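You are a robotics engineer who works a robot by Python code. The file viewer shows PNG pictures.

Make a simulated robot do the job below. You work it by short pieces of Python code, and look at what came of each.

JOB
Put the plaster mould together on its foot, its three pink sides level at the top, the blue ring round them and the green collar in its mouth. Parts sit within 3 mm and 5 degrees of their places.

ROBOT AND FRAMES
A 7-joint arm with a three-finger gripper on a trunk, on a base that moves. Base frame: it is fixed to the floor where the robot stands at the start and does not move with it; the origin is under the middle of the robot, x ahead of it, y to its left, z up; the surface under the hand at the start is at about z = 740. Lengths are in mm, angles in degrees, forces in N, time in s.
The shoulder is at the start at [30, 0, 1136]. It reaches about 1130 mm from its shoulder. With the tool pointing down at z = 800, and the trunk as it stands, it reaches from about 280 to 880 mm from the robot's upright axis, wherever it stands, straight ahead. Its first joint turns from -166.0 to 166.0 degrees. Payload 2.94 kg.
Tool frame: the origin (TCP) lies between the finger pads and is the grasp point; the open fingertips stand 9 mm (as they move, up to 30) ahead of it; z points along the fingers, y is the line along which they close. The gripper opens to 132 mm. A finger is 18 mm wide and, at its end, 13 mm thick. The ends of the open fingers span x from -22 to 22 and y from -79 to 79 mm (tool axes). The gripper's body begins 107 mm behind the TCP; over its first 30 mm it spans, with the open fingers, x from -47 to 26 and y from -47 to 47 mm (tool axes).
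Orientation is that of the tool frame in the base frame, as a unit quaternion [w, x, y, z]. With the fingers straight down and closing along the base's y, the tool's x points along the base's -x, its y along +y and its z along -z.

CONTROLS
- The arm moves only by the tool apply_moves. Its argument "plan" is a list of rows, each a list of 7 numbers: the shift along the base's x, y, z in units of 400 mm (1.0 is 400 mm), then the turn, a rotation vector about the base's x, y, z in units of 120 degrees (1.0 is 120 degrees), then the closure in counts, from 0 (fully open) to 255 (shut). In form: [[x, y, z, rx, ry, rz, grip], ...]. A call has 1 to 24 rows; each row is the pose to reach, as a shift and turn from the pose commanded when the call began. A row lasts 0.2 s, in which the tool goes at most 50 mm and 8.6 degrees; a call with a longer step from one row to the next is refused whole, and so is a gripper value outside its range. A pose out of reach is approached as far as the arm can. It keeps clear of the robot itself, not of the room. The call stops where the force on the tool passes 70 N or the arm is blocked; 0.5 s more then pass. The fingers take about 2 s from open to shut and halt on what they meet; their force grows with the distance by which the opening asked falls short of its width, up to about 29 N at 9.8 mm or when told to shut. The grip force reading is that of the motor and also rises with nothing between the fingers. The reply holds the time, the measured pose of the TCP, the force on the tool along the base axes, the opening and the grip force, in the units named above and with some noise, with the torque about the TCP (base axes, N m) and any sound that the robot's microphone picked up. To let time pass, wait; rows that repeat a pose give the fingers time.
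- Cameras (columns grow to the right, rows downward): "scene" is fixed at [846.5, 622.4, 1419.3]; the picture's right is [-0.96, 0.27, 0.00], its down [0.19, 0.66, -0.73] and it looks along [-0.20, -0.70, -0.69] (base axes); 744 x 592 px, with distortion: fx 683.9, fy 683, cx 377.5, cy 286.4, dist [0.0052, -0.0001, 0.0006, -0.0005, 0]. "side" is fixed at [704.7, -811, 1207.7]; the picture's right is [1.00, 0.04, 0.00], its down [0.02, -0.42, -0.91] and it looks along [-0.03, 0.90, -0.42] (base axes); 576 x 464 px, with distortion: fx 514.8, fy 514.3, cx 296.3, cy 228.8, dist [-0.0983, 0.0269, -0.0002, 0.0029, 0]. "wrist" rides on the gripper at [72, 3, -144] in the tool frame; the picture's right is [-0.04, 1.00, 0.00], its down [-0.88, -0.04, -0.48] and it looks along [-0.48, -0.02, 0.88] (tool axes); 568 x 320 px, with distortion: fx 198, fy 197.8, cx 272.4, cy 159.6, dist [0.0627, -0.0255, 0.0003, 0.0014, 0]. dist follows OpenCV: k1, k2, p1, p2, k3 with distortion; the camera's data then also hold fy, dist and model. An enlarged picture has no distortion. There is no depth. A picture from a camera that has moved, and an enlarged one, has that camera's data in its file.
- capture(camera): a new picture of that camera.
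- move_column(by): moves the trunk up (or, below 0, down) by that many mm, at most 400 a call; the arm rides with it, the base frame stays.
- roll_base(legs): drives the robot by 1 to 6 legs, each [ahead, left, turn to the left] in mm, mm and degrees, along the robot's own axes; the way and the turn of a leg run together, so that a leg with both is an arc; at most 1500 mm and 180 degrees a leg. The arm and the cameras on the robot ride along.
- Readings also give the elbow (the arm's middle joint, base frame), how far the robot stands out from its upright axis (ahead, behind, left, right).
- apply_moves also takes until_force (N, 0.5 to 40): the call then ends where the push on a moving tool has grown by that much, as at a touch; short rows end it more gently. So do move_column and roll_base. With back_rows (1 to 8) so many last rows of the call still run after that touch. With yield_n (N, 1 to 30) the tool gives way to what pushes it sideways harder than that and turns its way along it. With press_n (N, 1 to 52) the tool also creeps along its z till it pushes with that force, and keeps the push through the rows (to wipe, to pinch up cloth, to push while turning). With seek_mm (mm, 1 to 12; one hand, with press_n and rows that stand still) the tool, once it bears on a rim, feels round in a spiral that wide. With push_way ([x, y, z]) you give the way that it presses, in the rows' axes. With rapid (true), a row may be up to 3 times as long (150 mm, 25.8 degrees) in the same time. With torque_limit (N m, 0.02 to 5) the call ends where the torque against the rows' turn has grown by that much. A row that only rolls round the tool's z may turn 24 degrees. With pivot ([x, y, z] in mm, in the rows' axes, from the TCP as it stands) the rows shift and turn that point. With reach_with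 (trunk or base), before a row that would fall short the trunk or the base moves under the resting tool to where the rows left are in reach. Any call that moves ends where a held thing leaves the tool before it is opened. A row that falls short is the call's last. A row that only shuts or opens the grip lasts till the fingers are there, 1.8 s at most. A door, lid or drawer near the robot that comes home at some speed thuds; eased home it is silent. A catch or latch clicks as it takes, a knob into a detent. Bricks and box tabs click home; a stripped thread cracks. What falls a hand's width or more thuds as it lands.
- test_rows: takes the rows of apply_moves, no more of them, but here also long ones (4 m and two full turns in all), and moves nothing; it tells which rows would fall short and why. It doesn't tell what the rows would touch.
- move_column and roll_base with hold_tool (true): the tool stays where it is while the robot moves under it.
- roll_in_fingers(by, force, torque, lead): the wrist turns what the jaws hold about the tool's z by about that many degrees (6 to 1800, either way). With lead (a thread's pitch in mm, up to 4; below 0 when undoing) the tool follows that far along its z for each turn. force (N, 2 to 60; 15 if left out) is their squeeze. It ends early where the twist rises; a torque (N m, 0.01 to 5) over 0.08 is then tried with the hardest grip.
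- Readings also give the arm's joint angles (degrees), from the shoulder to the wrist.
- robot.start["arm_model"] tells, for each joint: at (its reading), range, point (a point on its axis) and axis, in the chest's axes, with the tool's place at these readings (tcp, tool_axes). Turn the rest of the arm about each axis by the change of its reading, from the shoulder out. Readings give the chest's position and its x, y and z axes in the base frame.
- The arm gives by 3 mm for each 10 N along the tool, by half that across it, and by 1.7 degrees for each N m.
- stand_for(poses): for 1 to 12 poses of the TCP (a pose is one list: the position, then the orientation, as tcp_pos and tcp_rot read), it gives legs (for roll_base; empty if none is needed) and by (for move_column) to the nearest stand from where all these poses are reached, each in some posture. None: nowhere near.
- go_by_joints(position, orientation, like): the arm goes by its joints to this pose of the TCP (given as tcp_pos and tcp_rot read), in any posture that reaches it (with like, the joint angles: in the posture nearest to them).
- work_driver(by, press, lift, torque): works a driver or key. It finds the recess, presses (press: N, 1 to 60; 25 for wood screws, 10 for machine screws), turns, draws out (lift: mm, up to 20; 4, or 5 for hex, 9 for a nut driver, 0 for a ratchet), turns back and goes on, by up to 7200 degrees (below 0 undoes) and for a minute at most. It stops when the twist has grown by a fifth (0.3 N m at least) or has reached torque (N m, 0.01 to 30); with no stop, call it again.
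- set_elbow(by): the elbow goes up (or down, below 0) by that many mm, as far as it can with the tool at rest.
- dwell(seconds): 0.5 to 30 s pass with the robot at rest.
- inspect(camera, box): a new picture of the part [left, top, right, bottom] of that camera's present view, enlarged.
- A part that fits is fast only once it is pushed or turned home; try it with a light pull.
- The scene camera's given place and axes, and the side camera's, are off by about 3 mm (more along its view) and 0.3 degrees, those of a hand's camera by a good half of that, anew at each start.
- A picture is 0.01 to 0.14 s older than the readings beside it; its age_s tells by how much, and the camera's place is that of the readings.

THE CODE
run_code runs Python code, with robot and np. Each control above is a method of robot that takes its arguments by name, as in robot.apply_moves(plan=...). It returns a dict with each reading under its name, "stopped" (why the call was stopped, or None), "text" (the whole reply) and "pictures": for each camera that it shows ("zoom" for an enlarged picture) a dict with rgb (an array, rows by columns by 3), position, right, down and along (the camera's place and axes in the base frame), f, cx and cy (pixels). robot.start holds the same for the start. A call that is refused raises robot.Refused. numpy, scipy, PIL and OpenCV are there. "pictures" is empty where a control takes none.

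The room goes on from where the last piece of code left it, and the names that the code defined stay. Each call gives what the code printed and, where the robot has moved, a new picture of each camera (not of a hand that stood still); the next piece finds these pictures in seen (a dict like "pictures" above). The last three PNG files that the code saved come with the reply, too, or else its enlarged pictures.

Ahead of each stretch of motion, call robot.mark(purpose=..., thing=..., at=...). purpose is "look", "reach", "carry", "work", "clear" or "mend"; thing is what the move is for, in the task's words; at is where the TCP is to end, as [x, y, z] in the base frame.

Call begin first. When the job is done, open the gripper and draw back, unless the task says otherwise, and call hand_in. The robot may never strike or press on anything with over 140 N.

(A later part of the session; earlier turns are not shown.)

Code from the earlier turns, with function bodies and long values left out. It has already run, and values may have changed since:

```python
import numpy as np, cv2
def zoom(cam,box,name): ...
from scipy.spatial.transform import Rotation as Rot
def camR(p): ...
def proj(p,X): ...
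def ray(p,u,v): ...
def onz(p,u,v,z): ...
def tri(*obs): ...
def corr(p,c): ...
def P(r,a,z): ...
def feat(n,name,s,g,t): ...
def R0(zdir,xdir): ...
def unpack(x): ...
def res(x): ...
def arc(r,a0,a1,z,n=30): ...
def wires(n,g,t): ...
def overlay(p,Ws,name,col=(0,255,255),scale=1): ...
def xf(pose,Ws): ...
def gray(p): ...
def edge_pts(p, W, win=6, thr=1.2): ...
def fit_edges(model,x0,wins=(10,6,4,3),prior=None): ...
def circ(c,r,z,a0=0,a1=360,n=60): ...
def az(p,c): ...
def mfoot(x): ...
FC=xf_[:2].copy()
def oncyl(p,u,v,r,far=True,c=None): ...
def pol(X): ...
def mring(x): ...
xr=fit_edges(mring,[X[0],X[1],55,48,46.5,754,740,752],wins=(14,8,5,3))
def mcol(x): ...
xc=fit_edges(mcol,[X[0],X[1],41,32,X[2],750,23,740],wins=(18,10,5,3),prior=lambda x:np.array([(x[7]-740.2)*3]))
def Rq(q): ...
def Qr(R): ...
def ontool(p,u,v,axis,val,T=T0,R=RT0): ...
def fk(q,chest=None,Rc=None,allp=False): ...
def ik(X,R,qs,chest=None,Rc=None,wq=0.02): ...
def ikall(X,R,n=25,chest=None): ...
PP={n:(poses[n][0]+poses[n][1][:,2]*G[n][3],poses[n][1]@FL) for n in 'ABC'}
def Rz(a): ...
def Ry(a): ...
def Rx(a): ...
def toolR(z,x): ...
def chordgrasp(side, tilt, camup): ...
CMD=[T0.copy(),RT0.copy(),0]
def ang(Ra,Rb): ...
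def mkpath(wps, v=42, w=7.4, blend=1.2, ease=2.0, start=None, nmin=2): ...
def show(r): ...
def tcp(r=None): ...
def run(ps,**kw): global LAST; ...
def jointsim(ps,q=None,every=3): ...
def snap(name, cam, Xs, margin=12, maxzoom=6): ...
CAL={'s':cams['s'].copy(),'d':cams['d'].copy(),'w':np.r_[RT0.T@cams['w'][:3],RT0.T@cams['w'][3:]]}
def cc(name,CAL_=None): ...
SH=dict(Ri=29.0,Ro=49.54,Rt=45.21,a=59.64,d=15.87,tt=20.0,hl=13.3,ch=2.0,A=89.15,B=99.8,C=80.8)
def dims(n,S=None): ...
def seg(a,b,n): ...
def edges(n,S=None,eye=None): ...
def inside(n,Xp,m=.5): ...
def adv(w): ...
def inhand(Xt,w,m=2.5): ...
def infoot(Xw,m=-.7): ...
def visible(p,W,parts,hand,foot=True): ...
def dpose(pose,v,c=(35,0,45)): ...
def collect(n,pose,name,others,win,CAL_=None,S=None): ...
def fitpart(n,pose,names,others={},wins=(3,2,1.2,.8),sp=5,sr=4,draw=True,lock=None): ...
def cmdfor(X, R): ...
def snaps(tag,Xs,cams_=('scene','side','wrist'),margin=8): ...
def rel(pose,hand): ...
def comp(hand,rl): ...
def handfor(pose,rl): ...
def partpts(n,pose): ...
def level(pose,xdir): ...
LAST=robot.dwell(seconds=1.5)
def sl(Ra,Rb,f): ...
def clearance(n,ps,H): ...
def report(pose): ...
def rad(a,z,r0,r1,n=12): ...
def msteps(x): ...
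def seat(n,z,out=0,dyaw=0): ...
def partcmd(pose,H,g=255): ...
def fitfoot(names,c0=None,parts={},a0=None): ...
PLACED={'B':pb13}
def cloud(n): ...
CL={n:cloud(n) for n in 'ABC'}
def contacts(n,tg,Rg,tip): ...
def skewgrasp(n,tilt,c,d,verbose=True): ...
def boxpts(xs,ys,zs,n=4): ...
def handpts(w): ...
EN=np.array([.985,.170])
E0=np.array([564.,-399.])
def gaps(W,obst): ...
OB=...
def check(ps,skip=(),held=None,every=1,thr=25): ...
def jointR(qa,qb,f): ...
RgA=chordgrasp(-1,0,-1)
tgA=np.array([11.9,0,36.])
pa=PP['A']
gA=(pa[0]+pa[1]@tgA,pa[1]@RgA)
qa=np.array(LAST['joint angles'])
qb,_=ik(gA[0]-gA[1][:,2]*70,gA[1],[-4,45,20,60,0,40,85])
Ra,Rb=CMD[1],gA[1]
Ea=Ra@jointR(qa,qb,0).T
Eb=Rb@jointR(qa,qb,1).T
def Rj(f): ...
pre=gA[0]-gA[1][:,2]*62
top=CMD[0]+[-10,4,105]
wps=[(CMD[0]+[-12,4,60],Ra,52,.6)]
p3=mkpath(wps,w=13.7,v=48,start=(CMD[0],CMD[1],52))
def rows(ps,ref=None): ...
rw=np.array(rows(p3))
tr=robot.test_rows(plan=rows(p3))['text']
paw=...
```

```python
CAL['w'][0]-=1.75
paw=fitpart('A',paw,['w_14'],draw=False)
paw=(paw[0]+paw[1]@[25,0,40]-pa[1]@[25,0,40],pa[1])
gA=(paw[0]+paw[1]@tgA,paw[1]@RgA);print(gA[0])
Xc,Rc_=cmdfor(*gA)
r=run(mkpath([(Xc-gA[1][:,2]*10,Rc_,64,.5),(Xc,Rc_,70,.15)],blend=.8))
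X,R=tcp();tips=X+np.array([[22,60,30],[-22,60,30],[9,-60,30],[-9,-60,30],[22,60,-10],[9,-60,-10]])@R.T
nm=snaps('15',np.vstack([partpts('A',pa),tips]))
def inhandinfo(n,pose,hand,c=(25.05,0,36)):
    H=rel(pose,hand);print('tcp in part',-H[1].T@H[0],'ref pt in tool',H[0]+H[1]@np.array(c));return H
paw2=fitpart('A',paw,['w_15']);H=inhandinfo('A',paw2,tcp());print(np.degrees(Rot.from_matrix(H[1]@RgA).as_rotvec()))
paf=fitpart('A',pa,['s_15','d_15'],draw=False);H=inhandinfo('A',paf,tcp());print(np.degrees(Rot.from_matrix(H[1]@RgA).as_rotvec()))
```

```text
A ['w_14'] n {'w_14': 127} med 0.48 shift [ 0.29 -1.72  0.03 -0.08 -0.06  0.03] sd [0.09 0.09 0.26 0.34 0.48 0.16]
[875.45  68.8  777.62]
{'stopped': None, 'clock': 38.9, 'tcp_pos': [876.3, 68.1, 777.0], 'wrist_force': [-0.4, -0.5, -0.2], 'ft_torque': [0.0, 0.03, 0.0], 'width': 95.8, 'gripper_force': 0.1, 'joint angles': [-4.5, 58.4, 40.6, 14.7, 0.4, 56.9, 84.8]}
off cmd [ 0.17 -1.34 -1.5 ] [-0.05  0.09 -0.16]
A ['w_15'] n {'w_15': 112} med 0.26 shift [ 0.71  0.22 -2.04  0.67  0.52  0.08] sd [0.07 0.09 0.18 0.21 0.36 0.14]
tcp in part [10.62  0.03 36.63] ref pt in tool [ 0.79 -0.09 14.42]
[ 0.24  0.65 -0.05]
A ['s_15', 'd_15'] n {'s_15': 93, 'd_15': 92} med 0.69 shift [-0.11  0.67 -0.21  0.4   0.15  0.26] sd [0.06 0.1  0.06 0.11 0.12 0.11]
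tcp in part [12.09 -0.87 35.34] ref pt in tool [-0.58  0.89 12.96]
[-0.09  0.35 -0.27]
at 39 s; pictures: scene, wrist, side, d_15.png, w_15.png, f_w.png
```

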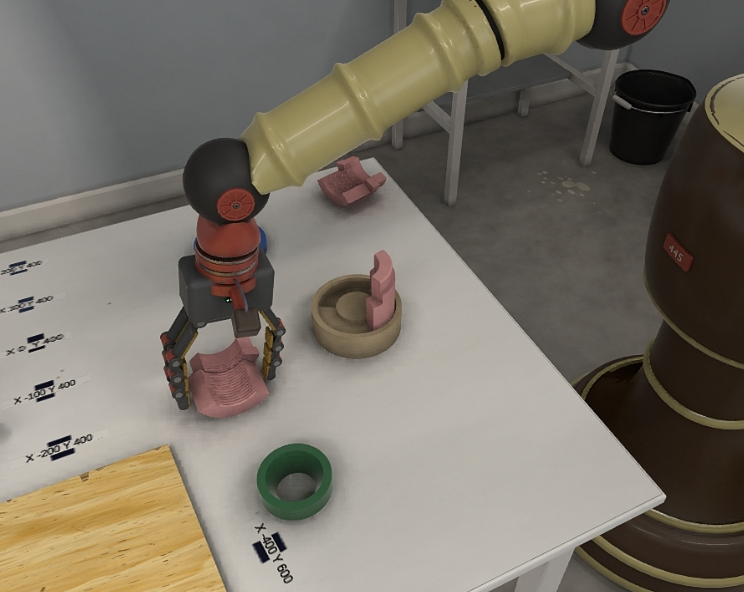

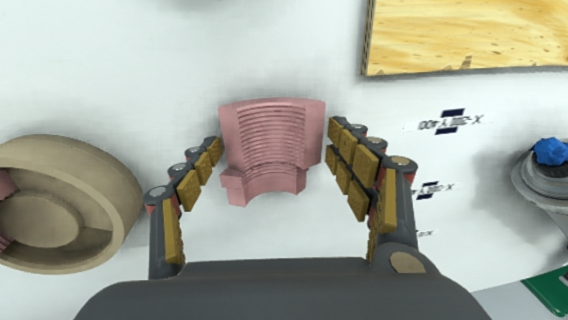

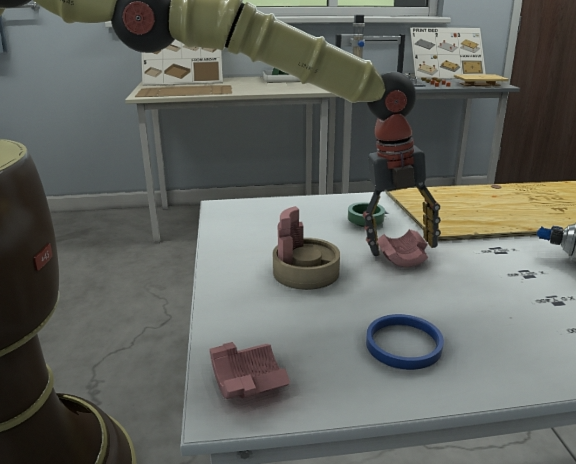

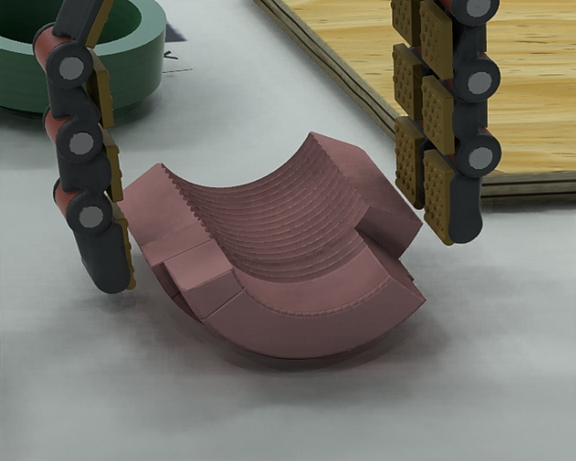

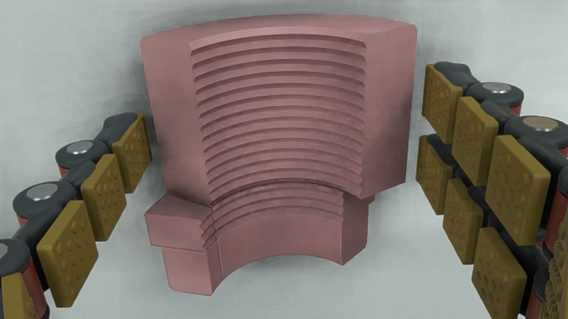

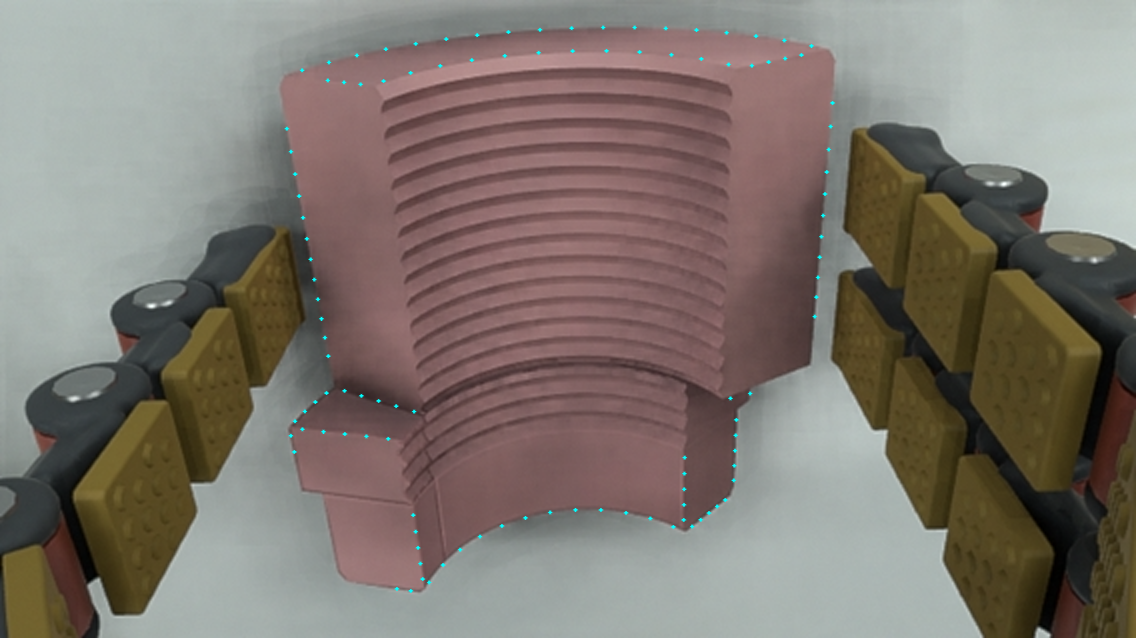

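```python
r=run([(CMD[0],CMD[1],255)])
nm=snaps('16',np.vstack([partpts('A',pa),tips]))
paw3=fitpart('A',paw2,['w_16'],draw=False);HA=inhandinfo('A',paw3,tcp());print(np.degrees(Rot.from_matrix(HA[1]@RgA).as_rotvec()))
paf=fitpart('A',pa,['s_16','d_16'],draw=False);HAf=inhandinfo('A',paf,tcp());print(np.degrees(Rot.from_matrix(HAf[1]@RgA).as_rotvec()))
RD=np.diag([-1.,1,-1])
def azof(X): return np.degrees(np.arctan2(X[1],X[0]-32))
def planeR(X,pitch,roll): return Rz(azof(X))@Ry(-pitch)@RD@Rz(roll)
def unplane(X,R):
    M=Rz(-azof(X))@R;pitch=np.degrees(np.arctan2(M[0,2],-M[2,2]));N=(Ry(-pitch)@RD).T@M;roll=np.degrees(np.arctan2(N[1,0]-N[0,1],N[0,0]+N[1,1]));return pitch,roll
def planepath(keys,g,end,start=None,**kw):
    # keys: (pos, share of the pitch, share of the roll, speed); the hand pitches in the arm's own plane
    st=start or CMD;p0,r0=unplane(st[0],st[1]);p1_,r1=unplane(*end);E0_=st[1]@planeR(st[0],p0,r0).T;E1=end[1]@planeR(end[0],p1_,r1).T
    allk=[(st[0],0,0,1)]+list(keys);wps=[]
    for a,b in zip(allk,allk[1:]):
        for f in np.linspace(0,1,5)[1:]:
            X=np.array(a[0])*(1-f)+np.array(b[0])*f;fp=a[1]*(1-f)+b[1]*f;fr=a[2]*(1-f)+b[2]*f
            E=sl(E0_,np.eye(3),min(1,fp/.25)) if fp<.5 else sl(np.eye(3),E1,np.clip((fp-.75)/.25,0,1))
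            wps.append((X,E@planeR(X,p0+(p1_-p0)*fp,r0+(r1-r0)*fr),g,b[3]))
    return mkpath(wps,start=(st[0],st[1],g),**kw)
SP=np.array([552.,135.]);phi=azof(SP)
def standpose(H,yaw,z=740.2):
    Rp=Rz(yaw);X,R=handfor((np.array([0,0,z]),Rp),H);X[:2]=SP;return X,R
sA=standpose(HAf,phi);print(sA[0],unplane(*sA),unplane(*tcp()))
keys=[(CMD[0]+[-2,1,12],0,0,.2),(CMD[0]+[-25,14,55],.04,.06,.6),(np.array([760,140,850.]),.3,.4,1),(np.array([640,150,850.]),.65,.8,1),(sA[0]+[4,0,50],.97,1,1),(sA[0]+[0,0,12],1,1,.45)]
p4=planepath(keys,255,sA,w=7,v=42,blend=1.0);print(len(p4));q=jointsim(p4,None,2);check(p4,skip=('A',),held=('A',HAf,85.5));check([(sA[0],sA[1],255)],skip=('A',),held=('A',HAf,85.5),thr=60)
print(robot.test_rows(plan=rows(p4[:23]+[(sA[0]-[0,0,4],sA[1],255)]))['text'])
```

```text
{'stopped': None, 'clock': 40.3, 'tcp_pos': [876.0, 68.0, 776.5], 'wrist_force': [-0.4, -0.3, 1.3], 'ft_torque': [0.01, 0.0, -0.01], 'width': 85.7, 'gripper_force': 28.2, 'joint angles': [-4.5, 58.6, 39.6, 15.8, 0.3, 56.8, 84.8]}
off cmd [-0.13 -1.44 -2.  ] [-0.3   0.15 -0.17]
A ['w_16'] n {'w_16': 86} med 0.28 shift [-0.14 -0.26  0.14 -0.14 -0.14  0.02] sd [0.1  0.12 0.26 0.24 0.42 0.16]
tcp in part [11.21 -0.15 36.51] ref pt in tool [ 0.69  0.14 13.83]
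[ 0.02  0.73 -0.08]
A ['s_16', 'd_16'] n {'s_16': 64, 'd_16': 74} med 0.65 shift [-0.48  0.61 -0.27  0.24  0.15  0.46] sd [0.08 0.16 0.09 0.2  0.13 0.13]
tcp in part [12.51 -0.86 35.43] ref pt in tool [-0.46  0.9  12.54]
[-0.16  0.46 -0.48]
[552.   135.   775.63] (np.float64(90.45798021498136), np.float64(0.4787802951451077)) (np.float64(8.841526538355817), np.float64(85.09384021790783))
25
0 [876.  70. 780.] [-5. 60. 39. 15.  1. 57. 85.] dq 1 err 0.0
2 [868.  74. 801.] [-5. 54. 43. 18.  1. 56. 83.] dq 4 err 0.0
4 [845.  87. 833.] [-6. 41. 53. 24.  0. 48. 77.] dq 7 err 0.0
6 [814. 107. 840.] [-8. 27. 65. 31.  0. 36. 68.] dq 6 err 0.0
8 [783. 126. 846.] [-9. 16. 75. 38. -0. 23. 58.] dq 6 err 0.0
10 [751. 140. 850.] [-11.   5.  84.  44.  -1.  11.  49.] dq 6 err 0.0
12 [715. 144. 850.] [-12.  -4.  91.  53.   2.  -4.  37.] dq 9 err 0.0
14 [680. 147. 850.] [-13. -10.  95.  62.   0. -19.  28.] dq 8 err 0.0
16 [644. 149. 849.] [-14. -11.  95.  71.   0. -37.  19.] dq 9 err 0.0
18 [608. 144. 841.] [-14.  -5.  95.  77.   0. -59.  11.] dq 12 err 0.0
20 [572. 138. 830.] [-14.   6.  95.  77.   0. -82.   4.] dq 11 err 0.0
22 [554. 135. 805.] [-15.  18.  95.  71.   0. -94.   1.] dq 5 err 0.0
24 [552. 135. 788.] [-15.  23.  95.  68.   0. -96.   1.] dq 1 err 0.0
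0 [876.  70. 780.] ['fing-table:6', 'part-table:3']
1 [874.  70. 787.] ['fing-table:12', 'part-table:10']
2 [868.  74. 801.] ['part-table:24']
23 [552. 135. 792.] ['part-table:16']
24 [552. 135. 788.] ['fing-table:23', 'part-table:12']
0 [552. 135. 776.] ['fing-table:11', 'body-table:21', 'cam-table:40', 'part-table:0']
every row is in reach
at 40 s; pictures: scene, wrist, side, s_16.png, d_16.png, w_16.png
```

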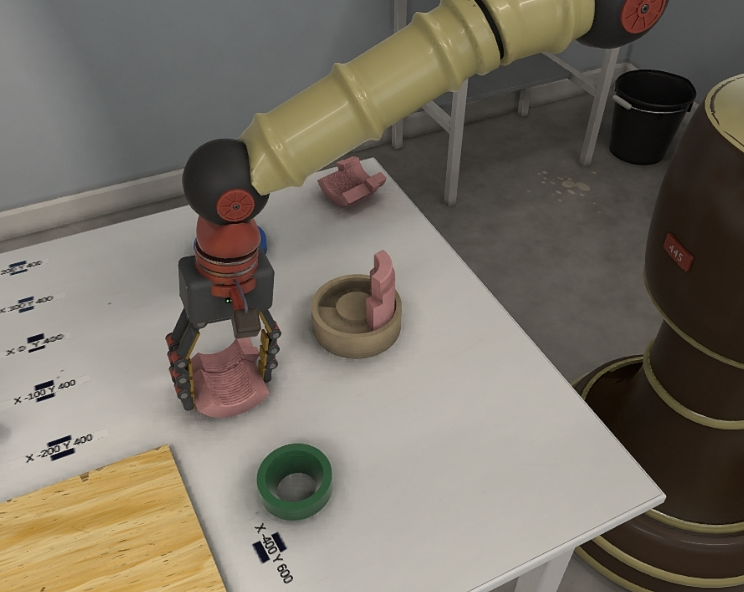

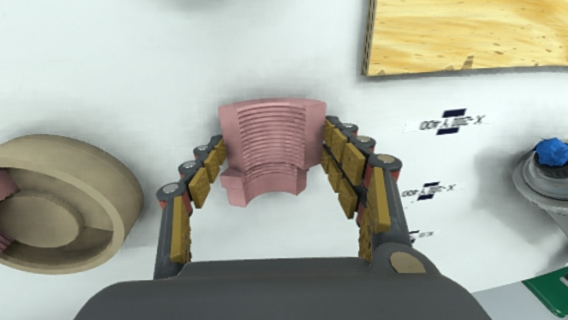

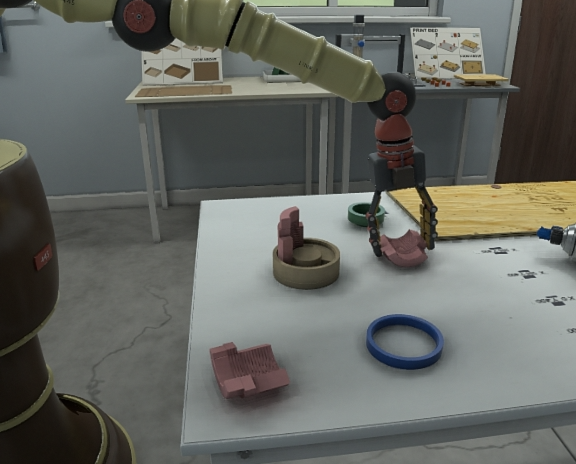

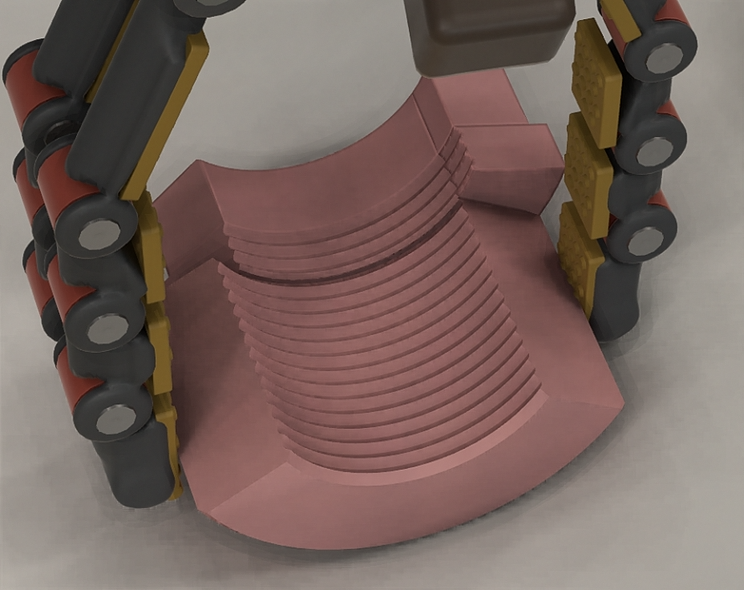

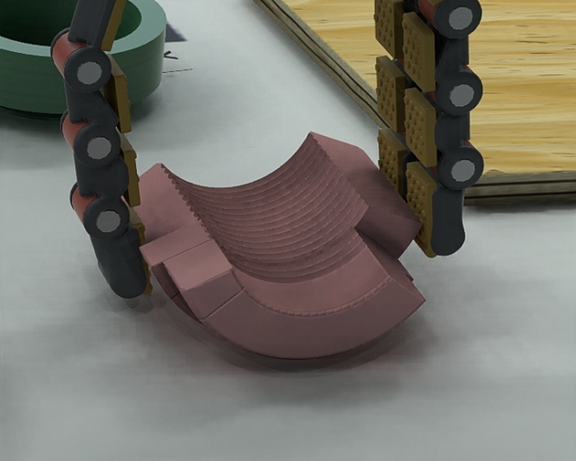

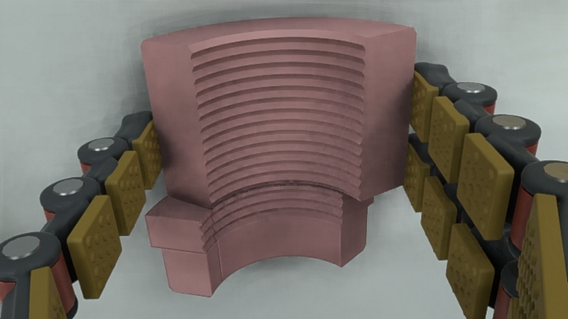

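```python
robot.mark(purpose='carry',thing='middle-length pink side',at=[float(a) for a in sA[0]])
X1=CMD[0].copy();r=run([(X1+[-.15*dz,0,dz],CMD[1],255) for dz in(1.5,4.5,9,14)])
if not r['stopped'] and r['width']>84:
    keys=[(X1+[-25,14,55],.04,.06,.6),(np.array([760,140,850.]),.3,.4,1),(np.array([640,150,850.]),.65,.8,1),(sA[0]+[4,0,50],.97,1,1),(sA[0]+[0,0,10],1,1,.45)]
    p4=planepath(keys,255,sA,w=7,v=40,blend=1.1);print(len(p4))
    tr=robot.test_rows(plan=rows(p4[:24]))['text'];print(tr)
    if 'every row' in tr:
        r=run(p4)
        nm=snaps('17',np.vstack([partpts('A',comp(tcp(),HAf))]),('scene','side','wrist'),margin=14)
        pa17=fitpart('A',comp(tcp(),HAf),nm[:2],others=PLACED);report(pa17)
```

```text
{'stopped': None, 'clock': 42.2, 'tcp_pos': [874.7, 69.1, 793.1], 'wrist_force': [0.1, -0.5, -1.6], 'ft_torque': [0.0, 0.02, 0.0], 'width': 85.7, 'gripper_force': 28.2, 'joint angles': [-4.5, 56.5, 40.3, 16.8, 0.2, 57.2, 84.9]}
off cmd [ 0.67 -0.34  0.6 ] [-0.3   0.15 -0.17]
24
every row is in reach
{'stopped': None, 'clock': 48.1, 'tcp_pos': [552.8, 133.9, 785.8], 'wrist_force': [0.1, -0.6, -1.1], 'ft_torque': [0.04, 0.02, -0.02], 'width': 85.7, 'gripper_force': 27.5, 'joint angles': [-14.4, 29.1, 86.0, 74.2, 0.1, -100.0, 0.6]}
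off cmd [ 0.8  -1.1   0.17] [0.11 0.   0.07]
A ['s_17', 'd_17'] n {'s_17': 115, 'd_17': 107} med 0.49 shift [ 2.29 -1.8  -1.42  0.06 -0.06 -0.02] sd [0.06 0.12 0.08 0.13 0.09 0.09]
axis at bottom rel foot [-154.93  131.91] z 748.9 yaw 14.6 lean x,y [-0.06 -0.17]
at 48 s; pictures: scene, wrist, side, w_17.png, f_s.png, f_d.png
```

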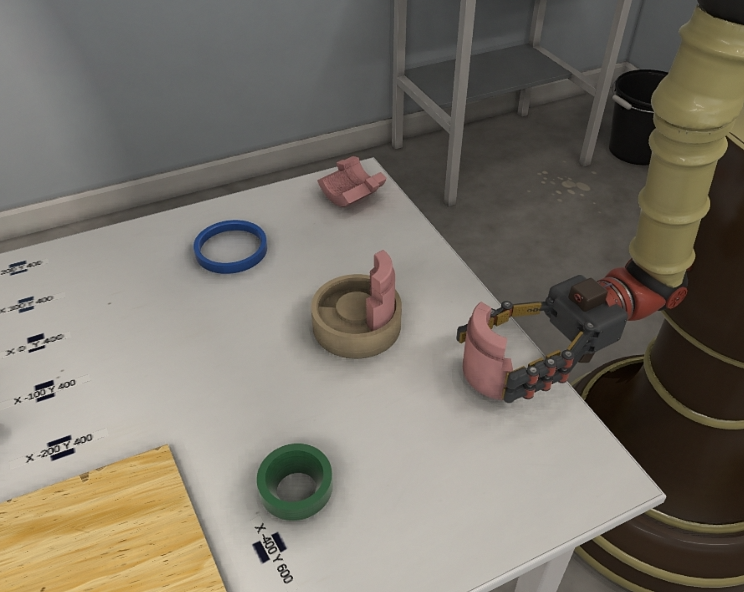

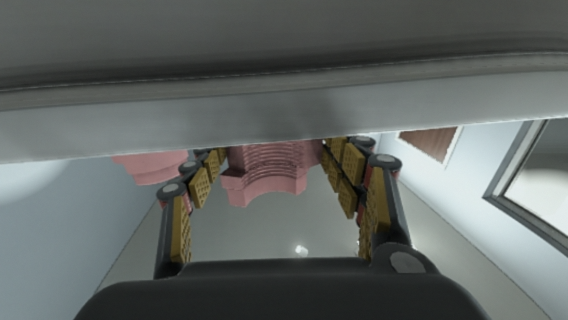

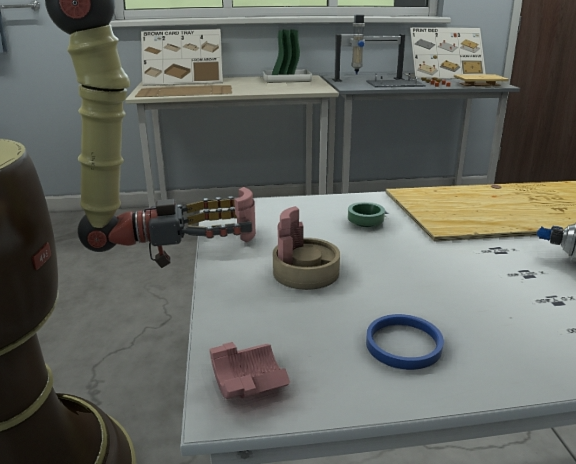

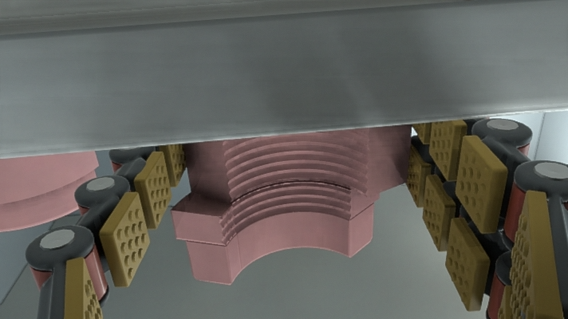

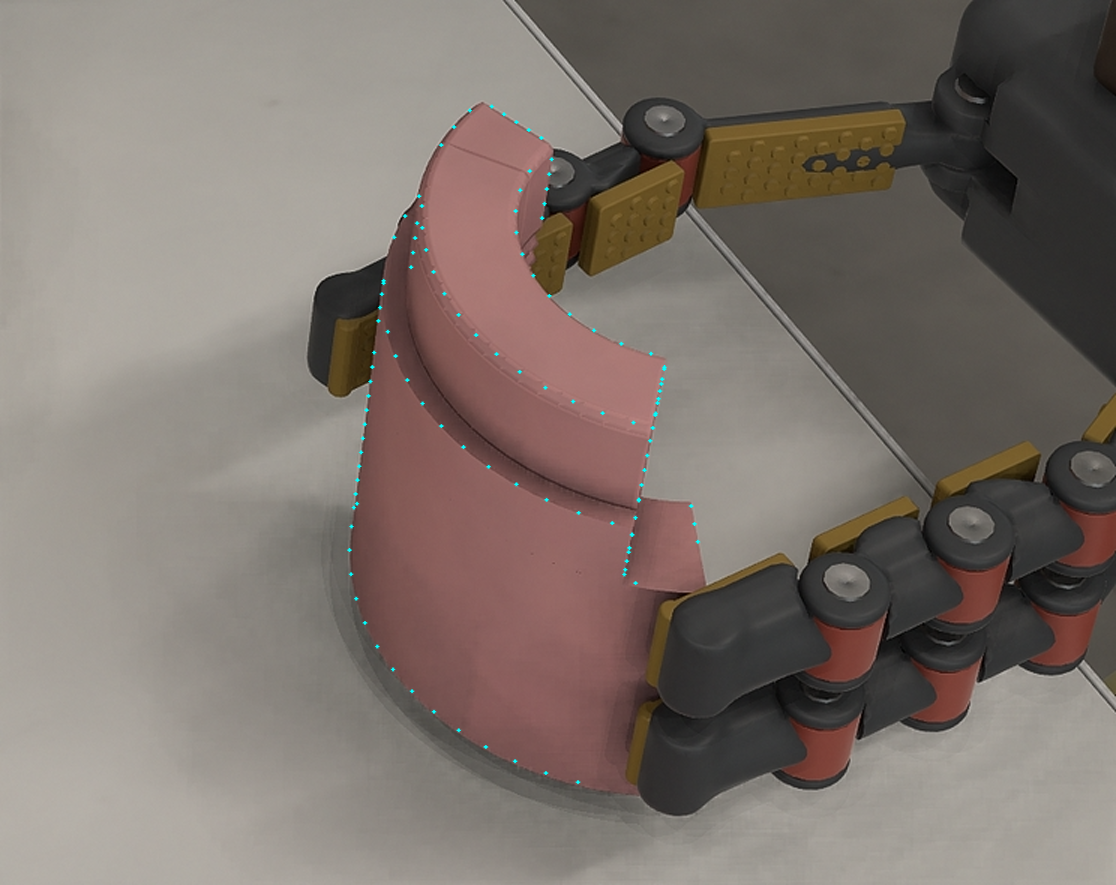

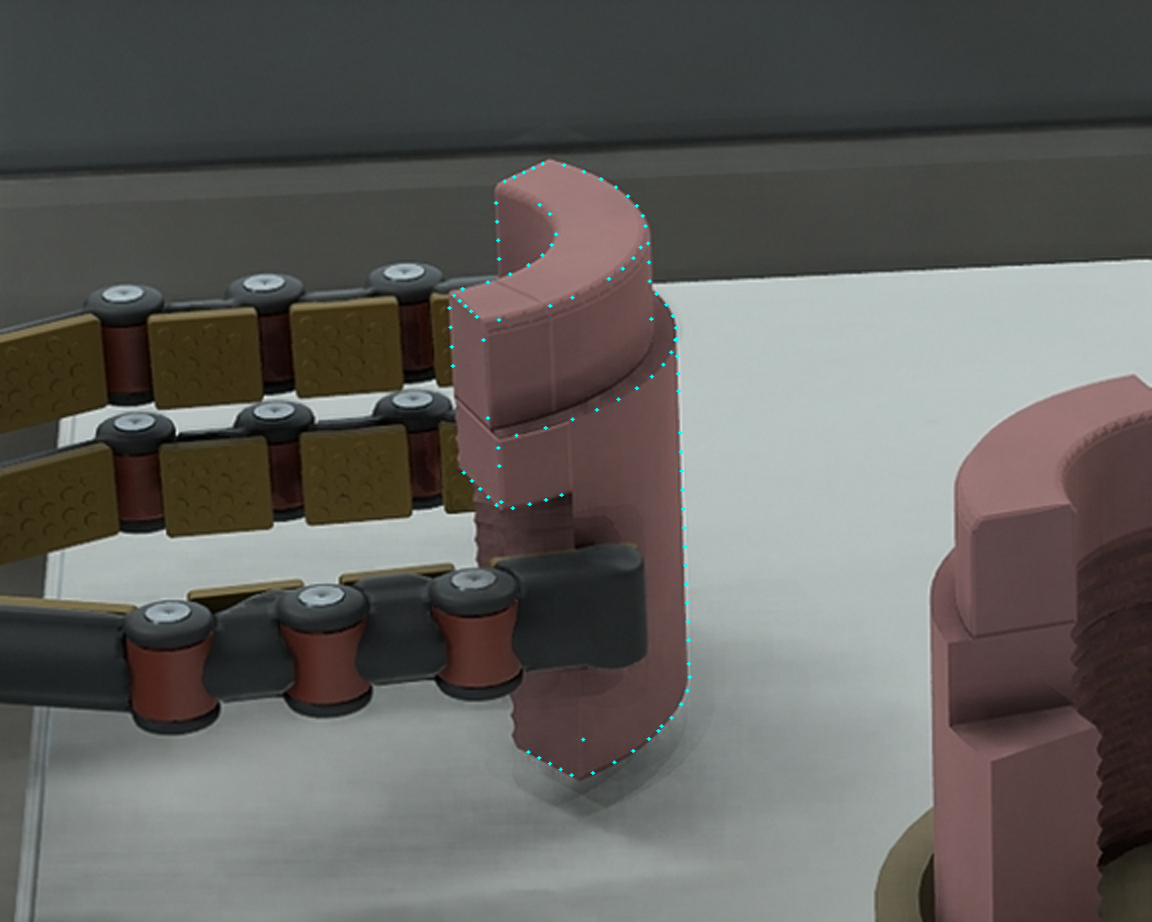

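```python
X1=CMD[0].copy()
r=run([(X1-[0,0,dz],CMD[1],255) for dz in(3,6,8,9.5,11,12.5)],until_force=3)
nm=snaps('18',np.vstack([partpts('A',pa17)-[0,0,9]]),('scene','side'),margin=14)
pa18=fitpart('A',(pa17[0]-[0,0,8.7],pa17[1]),nm[:2],others=PLACED,draw=False);report(pa18)
def pinch(n,psi,depth=16.5):
    # in the part's frame: pair outside, single finger inside
    Rg=Rz(psi)@np.array([[0,1,0],[1,0,0],[0,0,-1.]]);return P(36.3,psi,SH[n]+28.2-depth),Rg
def upright(pose,z=740.2): 
    return np.r_[pose[0][:2],z],Rz(np.degrees(np.arctan2(pose[1][1,0],pose[1][0,0])))
pA=upright(pa18);tgA2,RgA2=pinch('A',3);gA2=comp(pA,(tgA2,RgA2));print(gA2[0],ikall(*gA2),ikall(*comp(seat('A',762),(tgA2,RgA2))))
X1=CMD[0].copy();back=-CMD[1][:,2]
keys=[(X1+back*14+[0,0,40],0,0,.6),(X1+back*22+[0,0,88],.08,.03,1),(gA2[0]+[-20,-3,70],.5,.45,1),(gA2[0]+[0,0,62],.97,.97,1),(gA2[0]+[0,0,36],1,1,.5)]
p5=planepath(keys,38,gA2,w=7.6,v=42,blend=1.0);n=len(p5)
p5=[(X,R,38 if i<7 else 192) for i,(X,R,g) in enumerate(p5)];print(n);q=jointsim(p5,None,2)
def partgap(ps,n,pose,widths):
    from scipy.spatial import cKDTree
    T=cKDTree(pose[0]+CL[n][::7]@pose[1].T)
    print([round(T.query(X+np.vstack(list(handpts(w).values()))@R.T)[0].min()) for (X,R,g),w in zip(ps,widths)])
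partgap(p5,'A',pA,[max(32,112-13*max(0,i-7)) for i in range(n)]);check(p5,skip=('A',))
print(robot.test_rows(plan=rows(p5))['text'])
```

```text
clock: 49.9
tcp_pos: [552.5, 136.3, 776.2]
tcp_rot: [0.705, -0.084, 0.699, 0.09]
wrist_force: [0.5, 0.6, 0.8]
ft_torque: [-0.05, 0.03, 0.02]
width: 85.7
gripper_force: 27.7
joint angles: [-14.5, 30.8, 86.0, 72.7, 0.1, -100.2, 0.5]
elbow: [316.5, 73.3, 1192.1]
joints allow a turn about the tool's z of: [170.0, -170.0]
trunk travel left (down, up): [-201.0, 339.0]
robot x, y, heading: [1.0, -0.9, -0.0]
stands out: [591.0, 270.0, 277.0, 270.0]
chest position: [4.6, 1.3, 1134.7]
chest axes: [[1.0, 0.0, -0.0039], [0.0, 1.0, -0.0018], [0.0039, 0.0018, 1.0]]
stopped in row 6: the force on the tool changed by as much as was asked; the commanded pose now lies on the row's line, as far along as the tool got
A ['s_18', 'd_18'] n {'s_18': 117, 'd_18': 108} med 0.48 shift [ 0.46  0.42  0.3  -0.15 -0.06  0.08] sd [0.06 0.11 0.07 0.12 0.08 0.09]
axis at bottom rel foot [-154.42  132.16] z 740.49 yaw 14.68 lean x,y [-0.12 -0.02]
[577.91 141.18 841.5 ] [array([-14.,  23.,  34.,  88.,  -0.,  34.,  87.])] [array([  3.,  36.,  25.,  72.,  -0.,  46., 164.])]
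22
0 [551. 136. 782.] [ -15.   30.   86.   73.    1. -100.    1.] dq 1 err 0.0
2 [538. 133. 827.] [-15.  20.  85.  85.   1. -98.   1.] dq 8 err 0.0
4 [535. 132. 871.] [-15.   7.  77. 101.   1. -83.   8.] dq 8 err 0.0
6 [542. 134. 884.] [-15.   1.  68. 109.   0. -66.  18.] dq 9 err 0.0
8 [550. 136. 897.] [-15.  -2.  60. 113.   0. -47.  28.] dq 9 err 0.0
10 [557. 138. 909.] [-15.  -3.  52. 113.   0. -28.  38.] dq 9 err 0.0
12 [562. 139. 910.] [-15.  -1.  47. 110.   1. -12.  48.] dq 8 err 0.0
14 [567. 140. 908.] [-15.   2.  44. 105.  -2.   4.  62.] dq 10 err 0.0
16 [572. 140. 906.] [-15.   7.  40.  99.  -1.  18.  71.] dq 7 err 0.0
18 [576. 141. 903.] [-14.  13.  36.  93.  -0.  32.  81.] dq 7 err 0.0
20 [578. 141. 882.] [-14.  18.  35.  89.   0.  38.  86.] dq 2 err 0.0
21 [578. 141. 878.] [-14.  19.  35.  88.   0.  38.  87.] dq 1 err 0.0
[8, 5, 8, 14, 22, 23, 24, 25, 25, 28, 33, 36, 38, 41, 42, 42, 42, 43, 43, 35, 24, 19]
0 [551. 136. 782.] ['fing-table:17', 'body-table:24']
every row is in reach
at 50 s; pictures: scene, wrist, side, s_18.png, d_18.png
```

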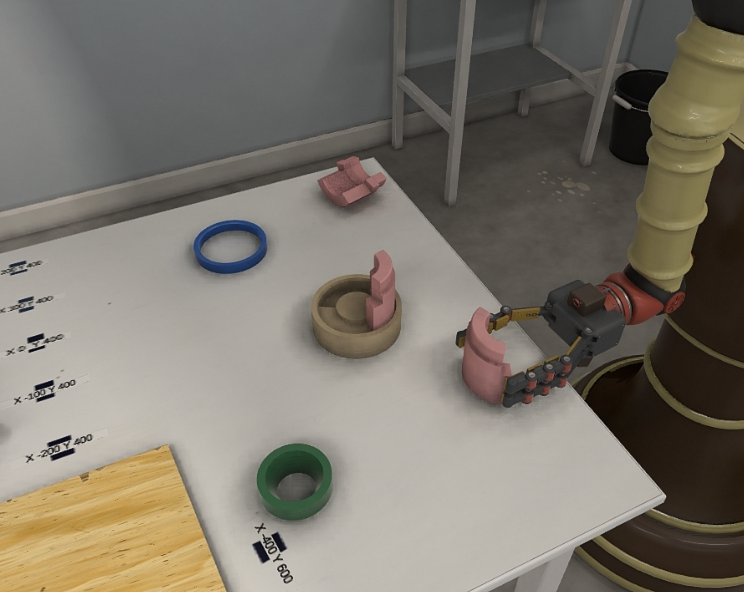

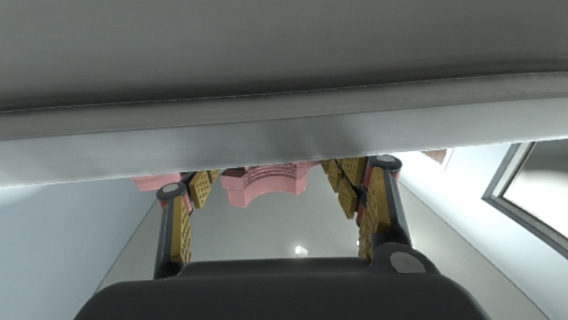

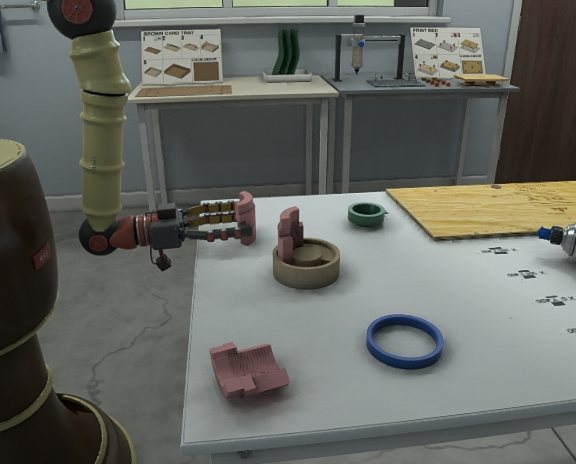

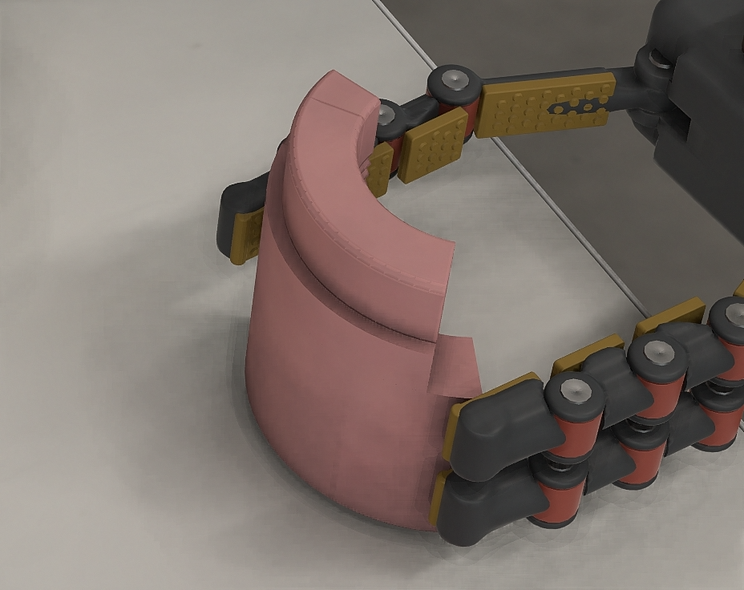

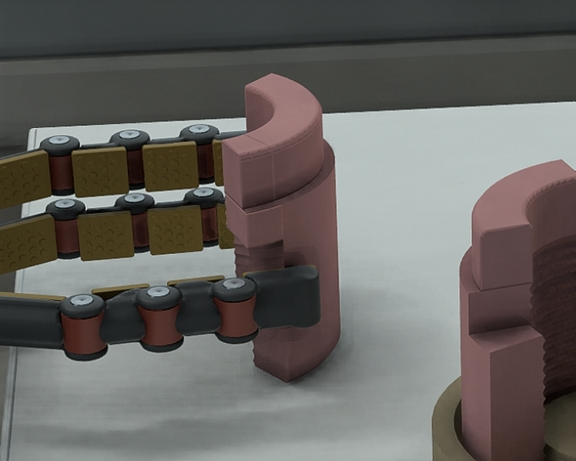

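```python
robot.mark(purpose='clear',thing='middle-length pink side',at=[float(a) for a in keys[1][0]])
r=run([(CMD[0],CMD[1],28)])
robot.mark(purpose='reach',thing='middle-length pink side',at=[float(a) for a in gA2[0]])
p5=[(X,R,28 if i<7 else 190) for i,(X,R,g) in enumerate(p5)]
r=run(p5)
X,R=tcp();tips=X+np.array([[22,30,30],[-22,30,30],[9,-30,30],[-9,-30,30],[22,30,0],[9,-30,0]])@R.T
nm=snaps('19',np.vstack([partpts('A',pA),tips]))
pa19=fitpart('A',pA,nm[:2],others=PLACED,draw=False);report(pa19)
pa19w=fitpart('A',pa19,nm[2:],others=PLACED,sr=.7);report(pa19w)
for po in(pa19,pa19w): print('pinch point in tool',R.T@(comp(po,(tgA2,RgA2))[0]-X))
```

```text
{'stopped': None, 'clock': 51.0, 'tcp_pos': [552.7, 136.2, 775.7], 'wrist_force': [0.1, 1.2, -0.8], 'ft_torque': [-0.02, -0.03, 0.0], 'width': 117.5, 'gripper_force': 0.1, 'joint angles': [-14.5, 30.8, 86.0, 72.6, 0.1, -100.1, 0.5]}
off cmd [ 0.2 -0.1 -0.5] [-0.01  0.08  0.33]
{'stopped': None, 'clock': 55.9, 'tcp_pos': [577.7, 140.0, 878.0], 'wrist_force': [0.3, 0.2, 0.1], 'ft_torque': [0.01, 0.02, -0.06], 'width': 33.3, 'gripper_force': 0.1, 'joint angles': [-14.3, 19.7, 31.9, 91.1, -0.4, 36.9, 87.3]}
off cmd [-0.21 -1.18  0.5 ] [-0.23 -0.12 -0.43]
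A ['s_19', 'd_19'] n {'s_19': 90, 'd_19': 121} med 0.47 shift [ 0.1   0.04  0.07 -0.02 -0.26  0.04] sd [0.05 0.11 0.08 0.13 0.08 0.09]
axis at bottom rel foot [-154.1   132.16] z 740.12 yaw 14.72 lean x,y [-0.26  0.02]
A ['w_19'] n {'w_19': 96} med 0.32 shift [-1.21  1.78  0.17 -0.01  0.43  0.15] sd [0.14 0.19 0.97 0.22 0.13 0.29]
axis at bottom rel foot [-155.63  133.84] z 740.54 yaw 14.87 lean x,y [0.18 0.03]
pinch point in tool [ 1.32  0.39 36.43]
pinch point in tool [ 3.27  0.17 36.26]
at 56 s; pictures: scene, wrist, side, d_19.png, w_19.png, f_w.png
```

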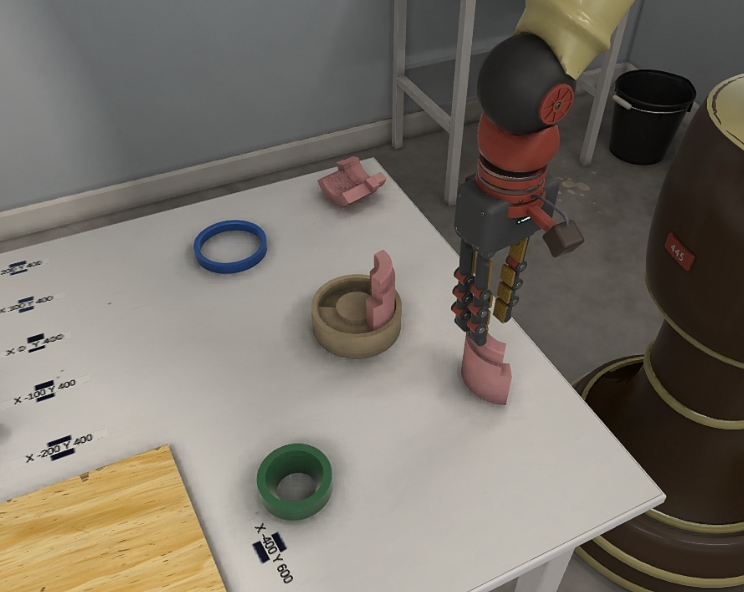

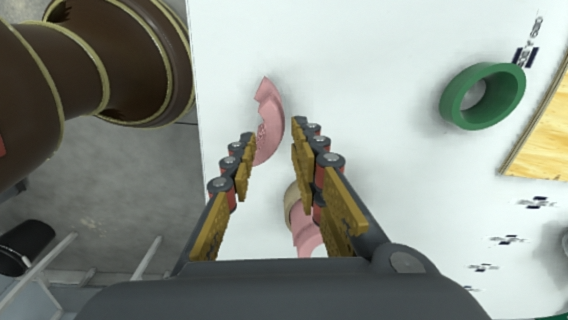

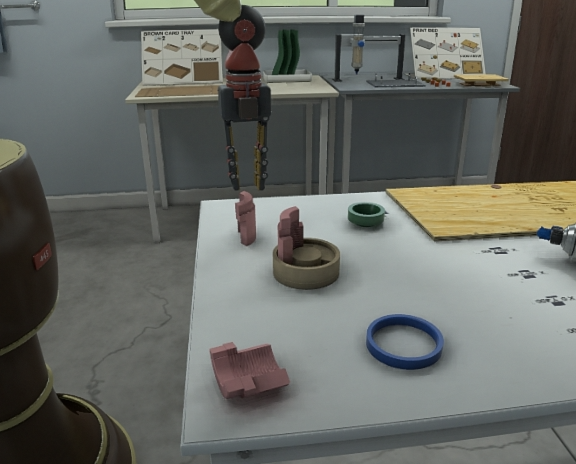

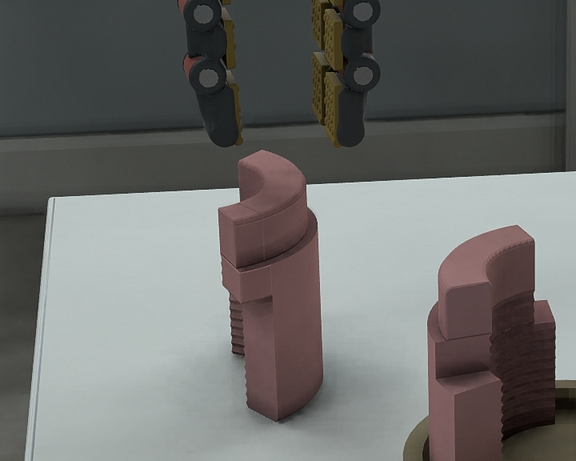

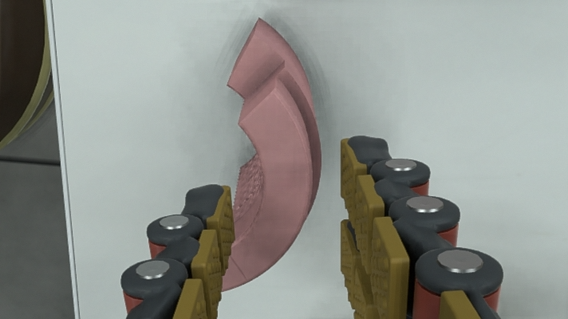

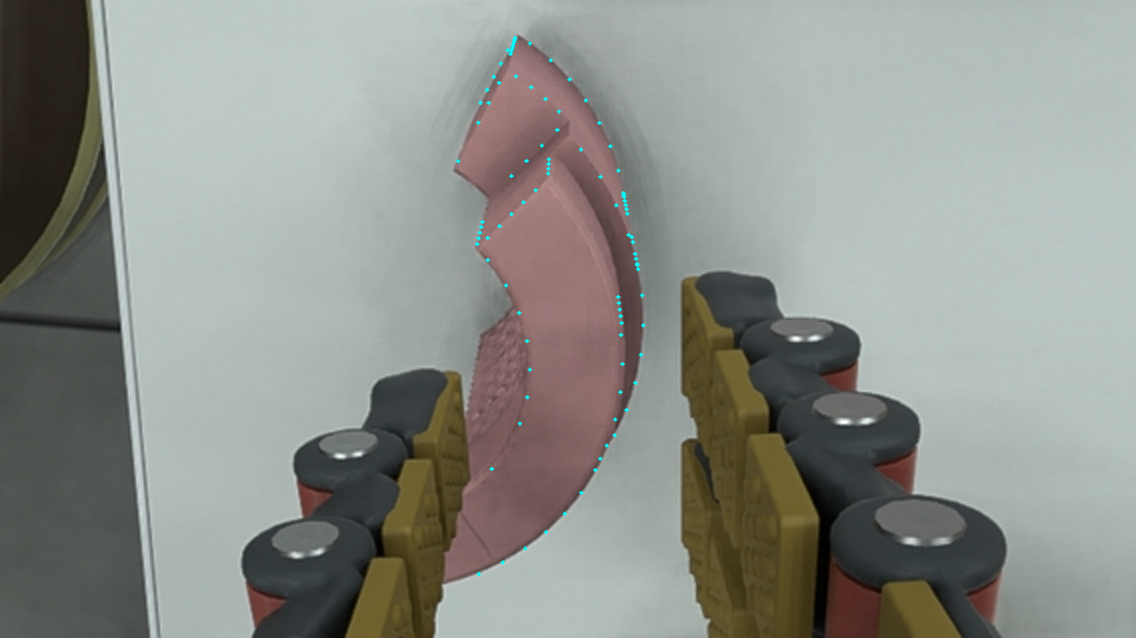

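```python
X,R=tcp();pA=upright(pa19)
gA2=(X+R@np.array([2.9,.25,36.0]),pA[1]@RgA2)
Xc,Rc_=cmdfor(*gA2)
r=run(mkpath([(Xc+[0,0,8],Rc_,190,.4),(Xc,Rc_,196,.15)],blend=.8))
nm=snaps('20',np.vstack([partpts('A',pA)]),('wrist',))
pw=fitpart('A',pa19w,nm,others=PLACED,sr=.7,draw=False);X,R=tcp();e=R.T@(comp(pw,(tgA2,RgA2))[0]-X);print('pinch point in tool',e)
if abs(e[1])<1.5 and abs(r['wrist_force'][2])<2:
    r=run([(CMD[0],CMD[1],255)])
nm=snaps('21',np.vstack([partpts('A',pA),tips-[0,0,30]]))
pa21=fitpart('A',pA,nm[:2],others=PLACED,draw=False);report(pa21);HA=rel(pa21,tcp())
hov=handfor(seat('A',788,4,1.5),HA);X1=CMD[0].copy();R1=CMD[1].copy()
p6=mkpath([(X1+[3,0,14],R1,255,.2),(X1+[35,-3,55],sl(R1,hov[1],.05),255,.7),(np.array([700,115,hov[0][2]+16]),sl(R1,hov[1],.15),255,.9),(np.array([765,45,hov[0][2]+16]),sl(R1,hov[1],.35),255,.9),(np.array([750,-40,hov[0][2]+14]),sl(R1,hov[1],.8),255,.9),(hov[0]+[10,-8,6],sl(R1,hov[1],.97),255,.6),(hov[0],hov[1],255,.2)],w=7,v=40,blend=1.1)
print(len(p6));jointsim(p6,None,5)
from scipy.spatial import cKDTree
def mouldgap(ps,n,H):
    T=cKDTree(np.vstack([po[0]+CL[k][::5]@po[1].T for k,po in PLACED.items()]))
    print([round(T.query(comp((X,R),H)[0]+CL[n][::41]@comp((X,R),H)[1].T)[0].min()) for X,R,g in ps])
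mouldgap(p6,'A',HA);clearance('A',p6,HA);check(p6,skip=('A','mould','foot'),held=('A',HA,17))
print(robot.test_rows(plan=rows(p6))['text'])
```

```text
{'stopped': None, 'clock': 57.1, 'tcp_pos': [579.3, 141.7, 843.0], 'wrist_force': [0.2, -0.4, -0.7], 'ft_torque': [-0.02, 0.01, -0.02], 'width': 30.2, 'gripper_force': 0.1, 'joint angles': [-14.4, 22.7, 33.3, 89.9, 0.2, 33.8, 86.3]}
off cmd [ 1.94 -2.18  1.51] [-0.16 -0.03 -0.17]
A ['w_20'] n {'w_20': 96} med 0.22 shift [ 0.57 -0.34  1.2  -0.07  0.04 -0.29] sd [0.13 0.17 0.88 0.19 0.11 0.27]
pinch point in tool [ 1.53 -1.3   0.07]
{'stopped': None, 'clock': 58.1, 'tcp_pos': [579.0, 141.9, 843.2], 'wrist_force': [0.0, -0.1, 0.6], 'ft_torque': [0.05, 0.0, 0.04], 'width': 17.6, 'gripper_force': 29.2, 'joint angles': [-14.4, 22.7, 33.3, 89.8, 0.1, 33.9, 86.4]}
off cmd [ 1.64 -1.98  1.71] [-0.32 -0.05 -0.17]
A ['s_21', 'd_21'] n {'s_21': 74, 'd_21': 88} med 0.44 shift [ 0.82  0.31  0.14 -0.19  0.68  1.36] sd [0.04 0.1  0.11 0.16 0.09 0.08]
axis at bottom rel foot [-153.59  131.52] z 740.78 yaw 16.07 lean x,y [0.68 0.19]
25
0 [578. 144. 843.] [-14.  23.  33.  89.   1.  34.  86.] dq 1 err 0.0
5 [648. 130. 901.] [-12.  27.  27.  81.   0.  45.  92.] dq 4 err 0.0
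10 [761.  43. 907.] [ -3.  42.  19.  63.   0.  56. 110.] dq 5 err 0.0
15 [754. -19. 905.] [  2.  41.  20.  65.  -0.  54. 136.] dq 5 err 0.0
20 [724. -47. 898.] [  4.  36.  23.  70.  -1.  51. 157.] dq 4 err 0.0
24 [708. -40. 891.] [  3.  35.  24.  73.  -1.  49. 164.] dq 0 err 0.0
[104, 103, 99, 90, 74, 53, 31, 14, 19, 32, 39, 41, 41, 40, 37, 37, 38, 37, 32, 27, 21, 17, 11, 7, 6]
0 95 | 5 94 | 17 90 | 34 81 | 49 66 | 58 48 | 61 32 | 63 24 | 64 24 | 64 24 | 64 24 | 64 23 | 63 23 | 63 23 | 63 22 | 62 22 | 62 22 | 61 21 | 59 19 | 57 17 | 55 15 | 53 13 | 50 10 | 49 8 | 48 8 | 
0 [578. 144. 843.] ['part-table:0']
1 [579. 144. 848.] ['part-table:5']
2 [585. 143. 860.] ['part-table:16']
Traceback (most recent call last):
  File "code45", line 20, in <module>
    print(robot.test_rows(plan=rows(p6))['text'])
          ~~~~~~~~~~~~~~~^^^^^^^^^^^^^^^
Refused: the rows must be a list of 1 to 24 entries
at 58 s; pictures: scene, wrist, side, s_21.png, d_21.png, w_21.png
```

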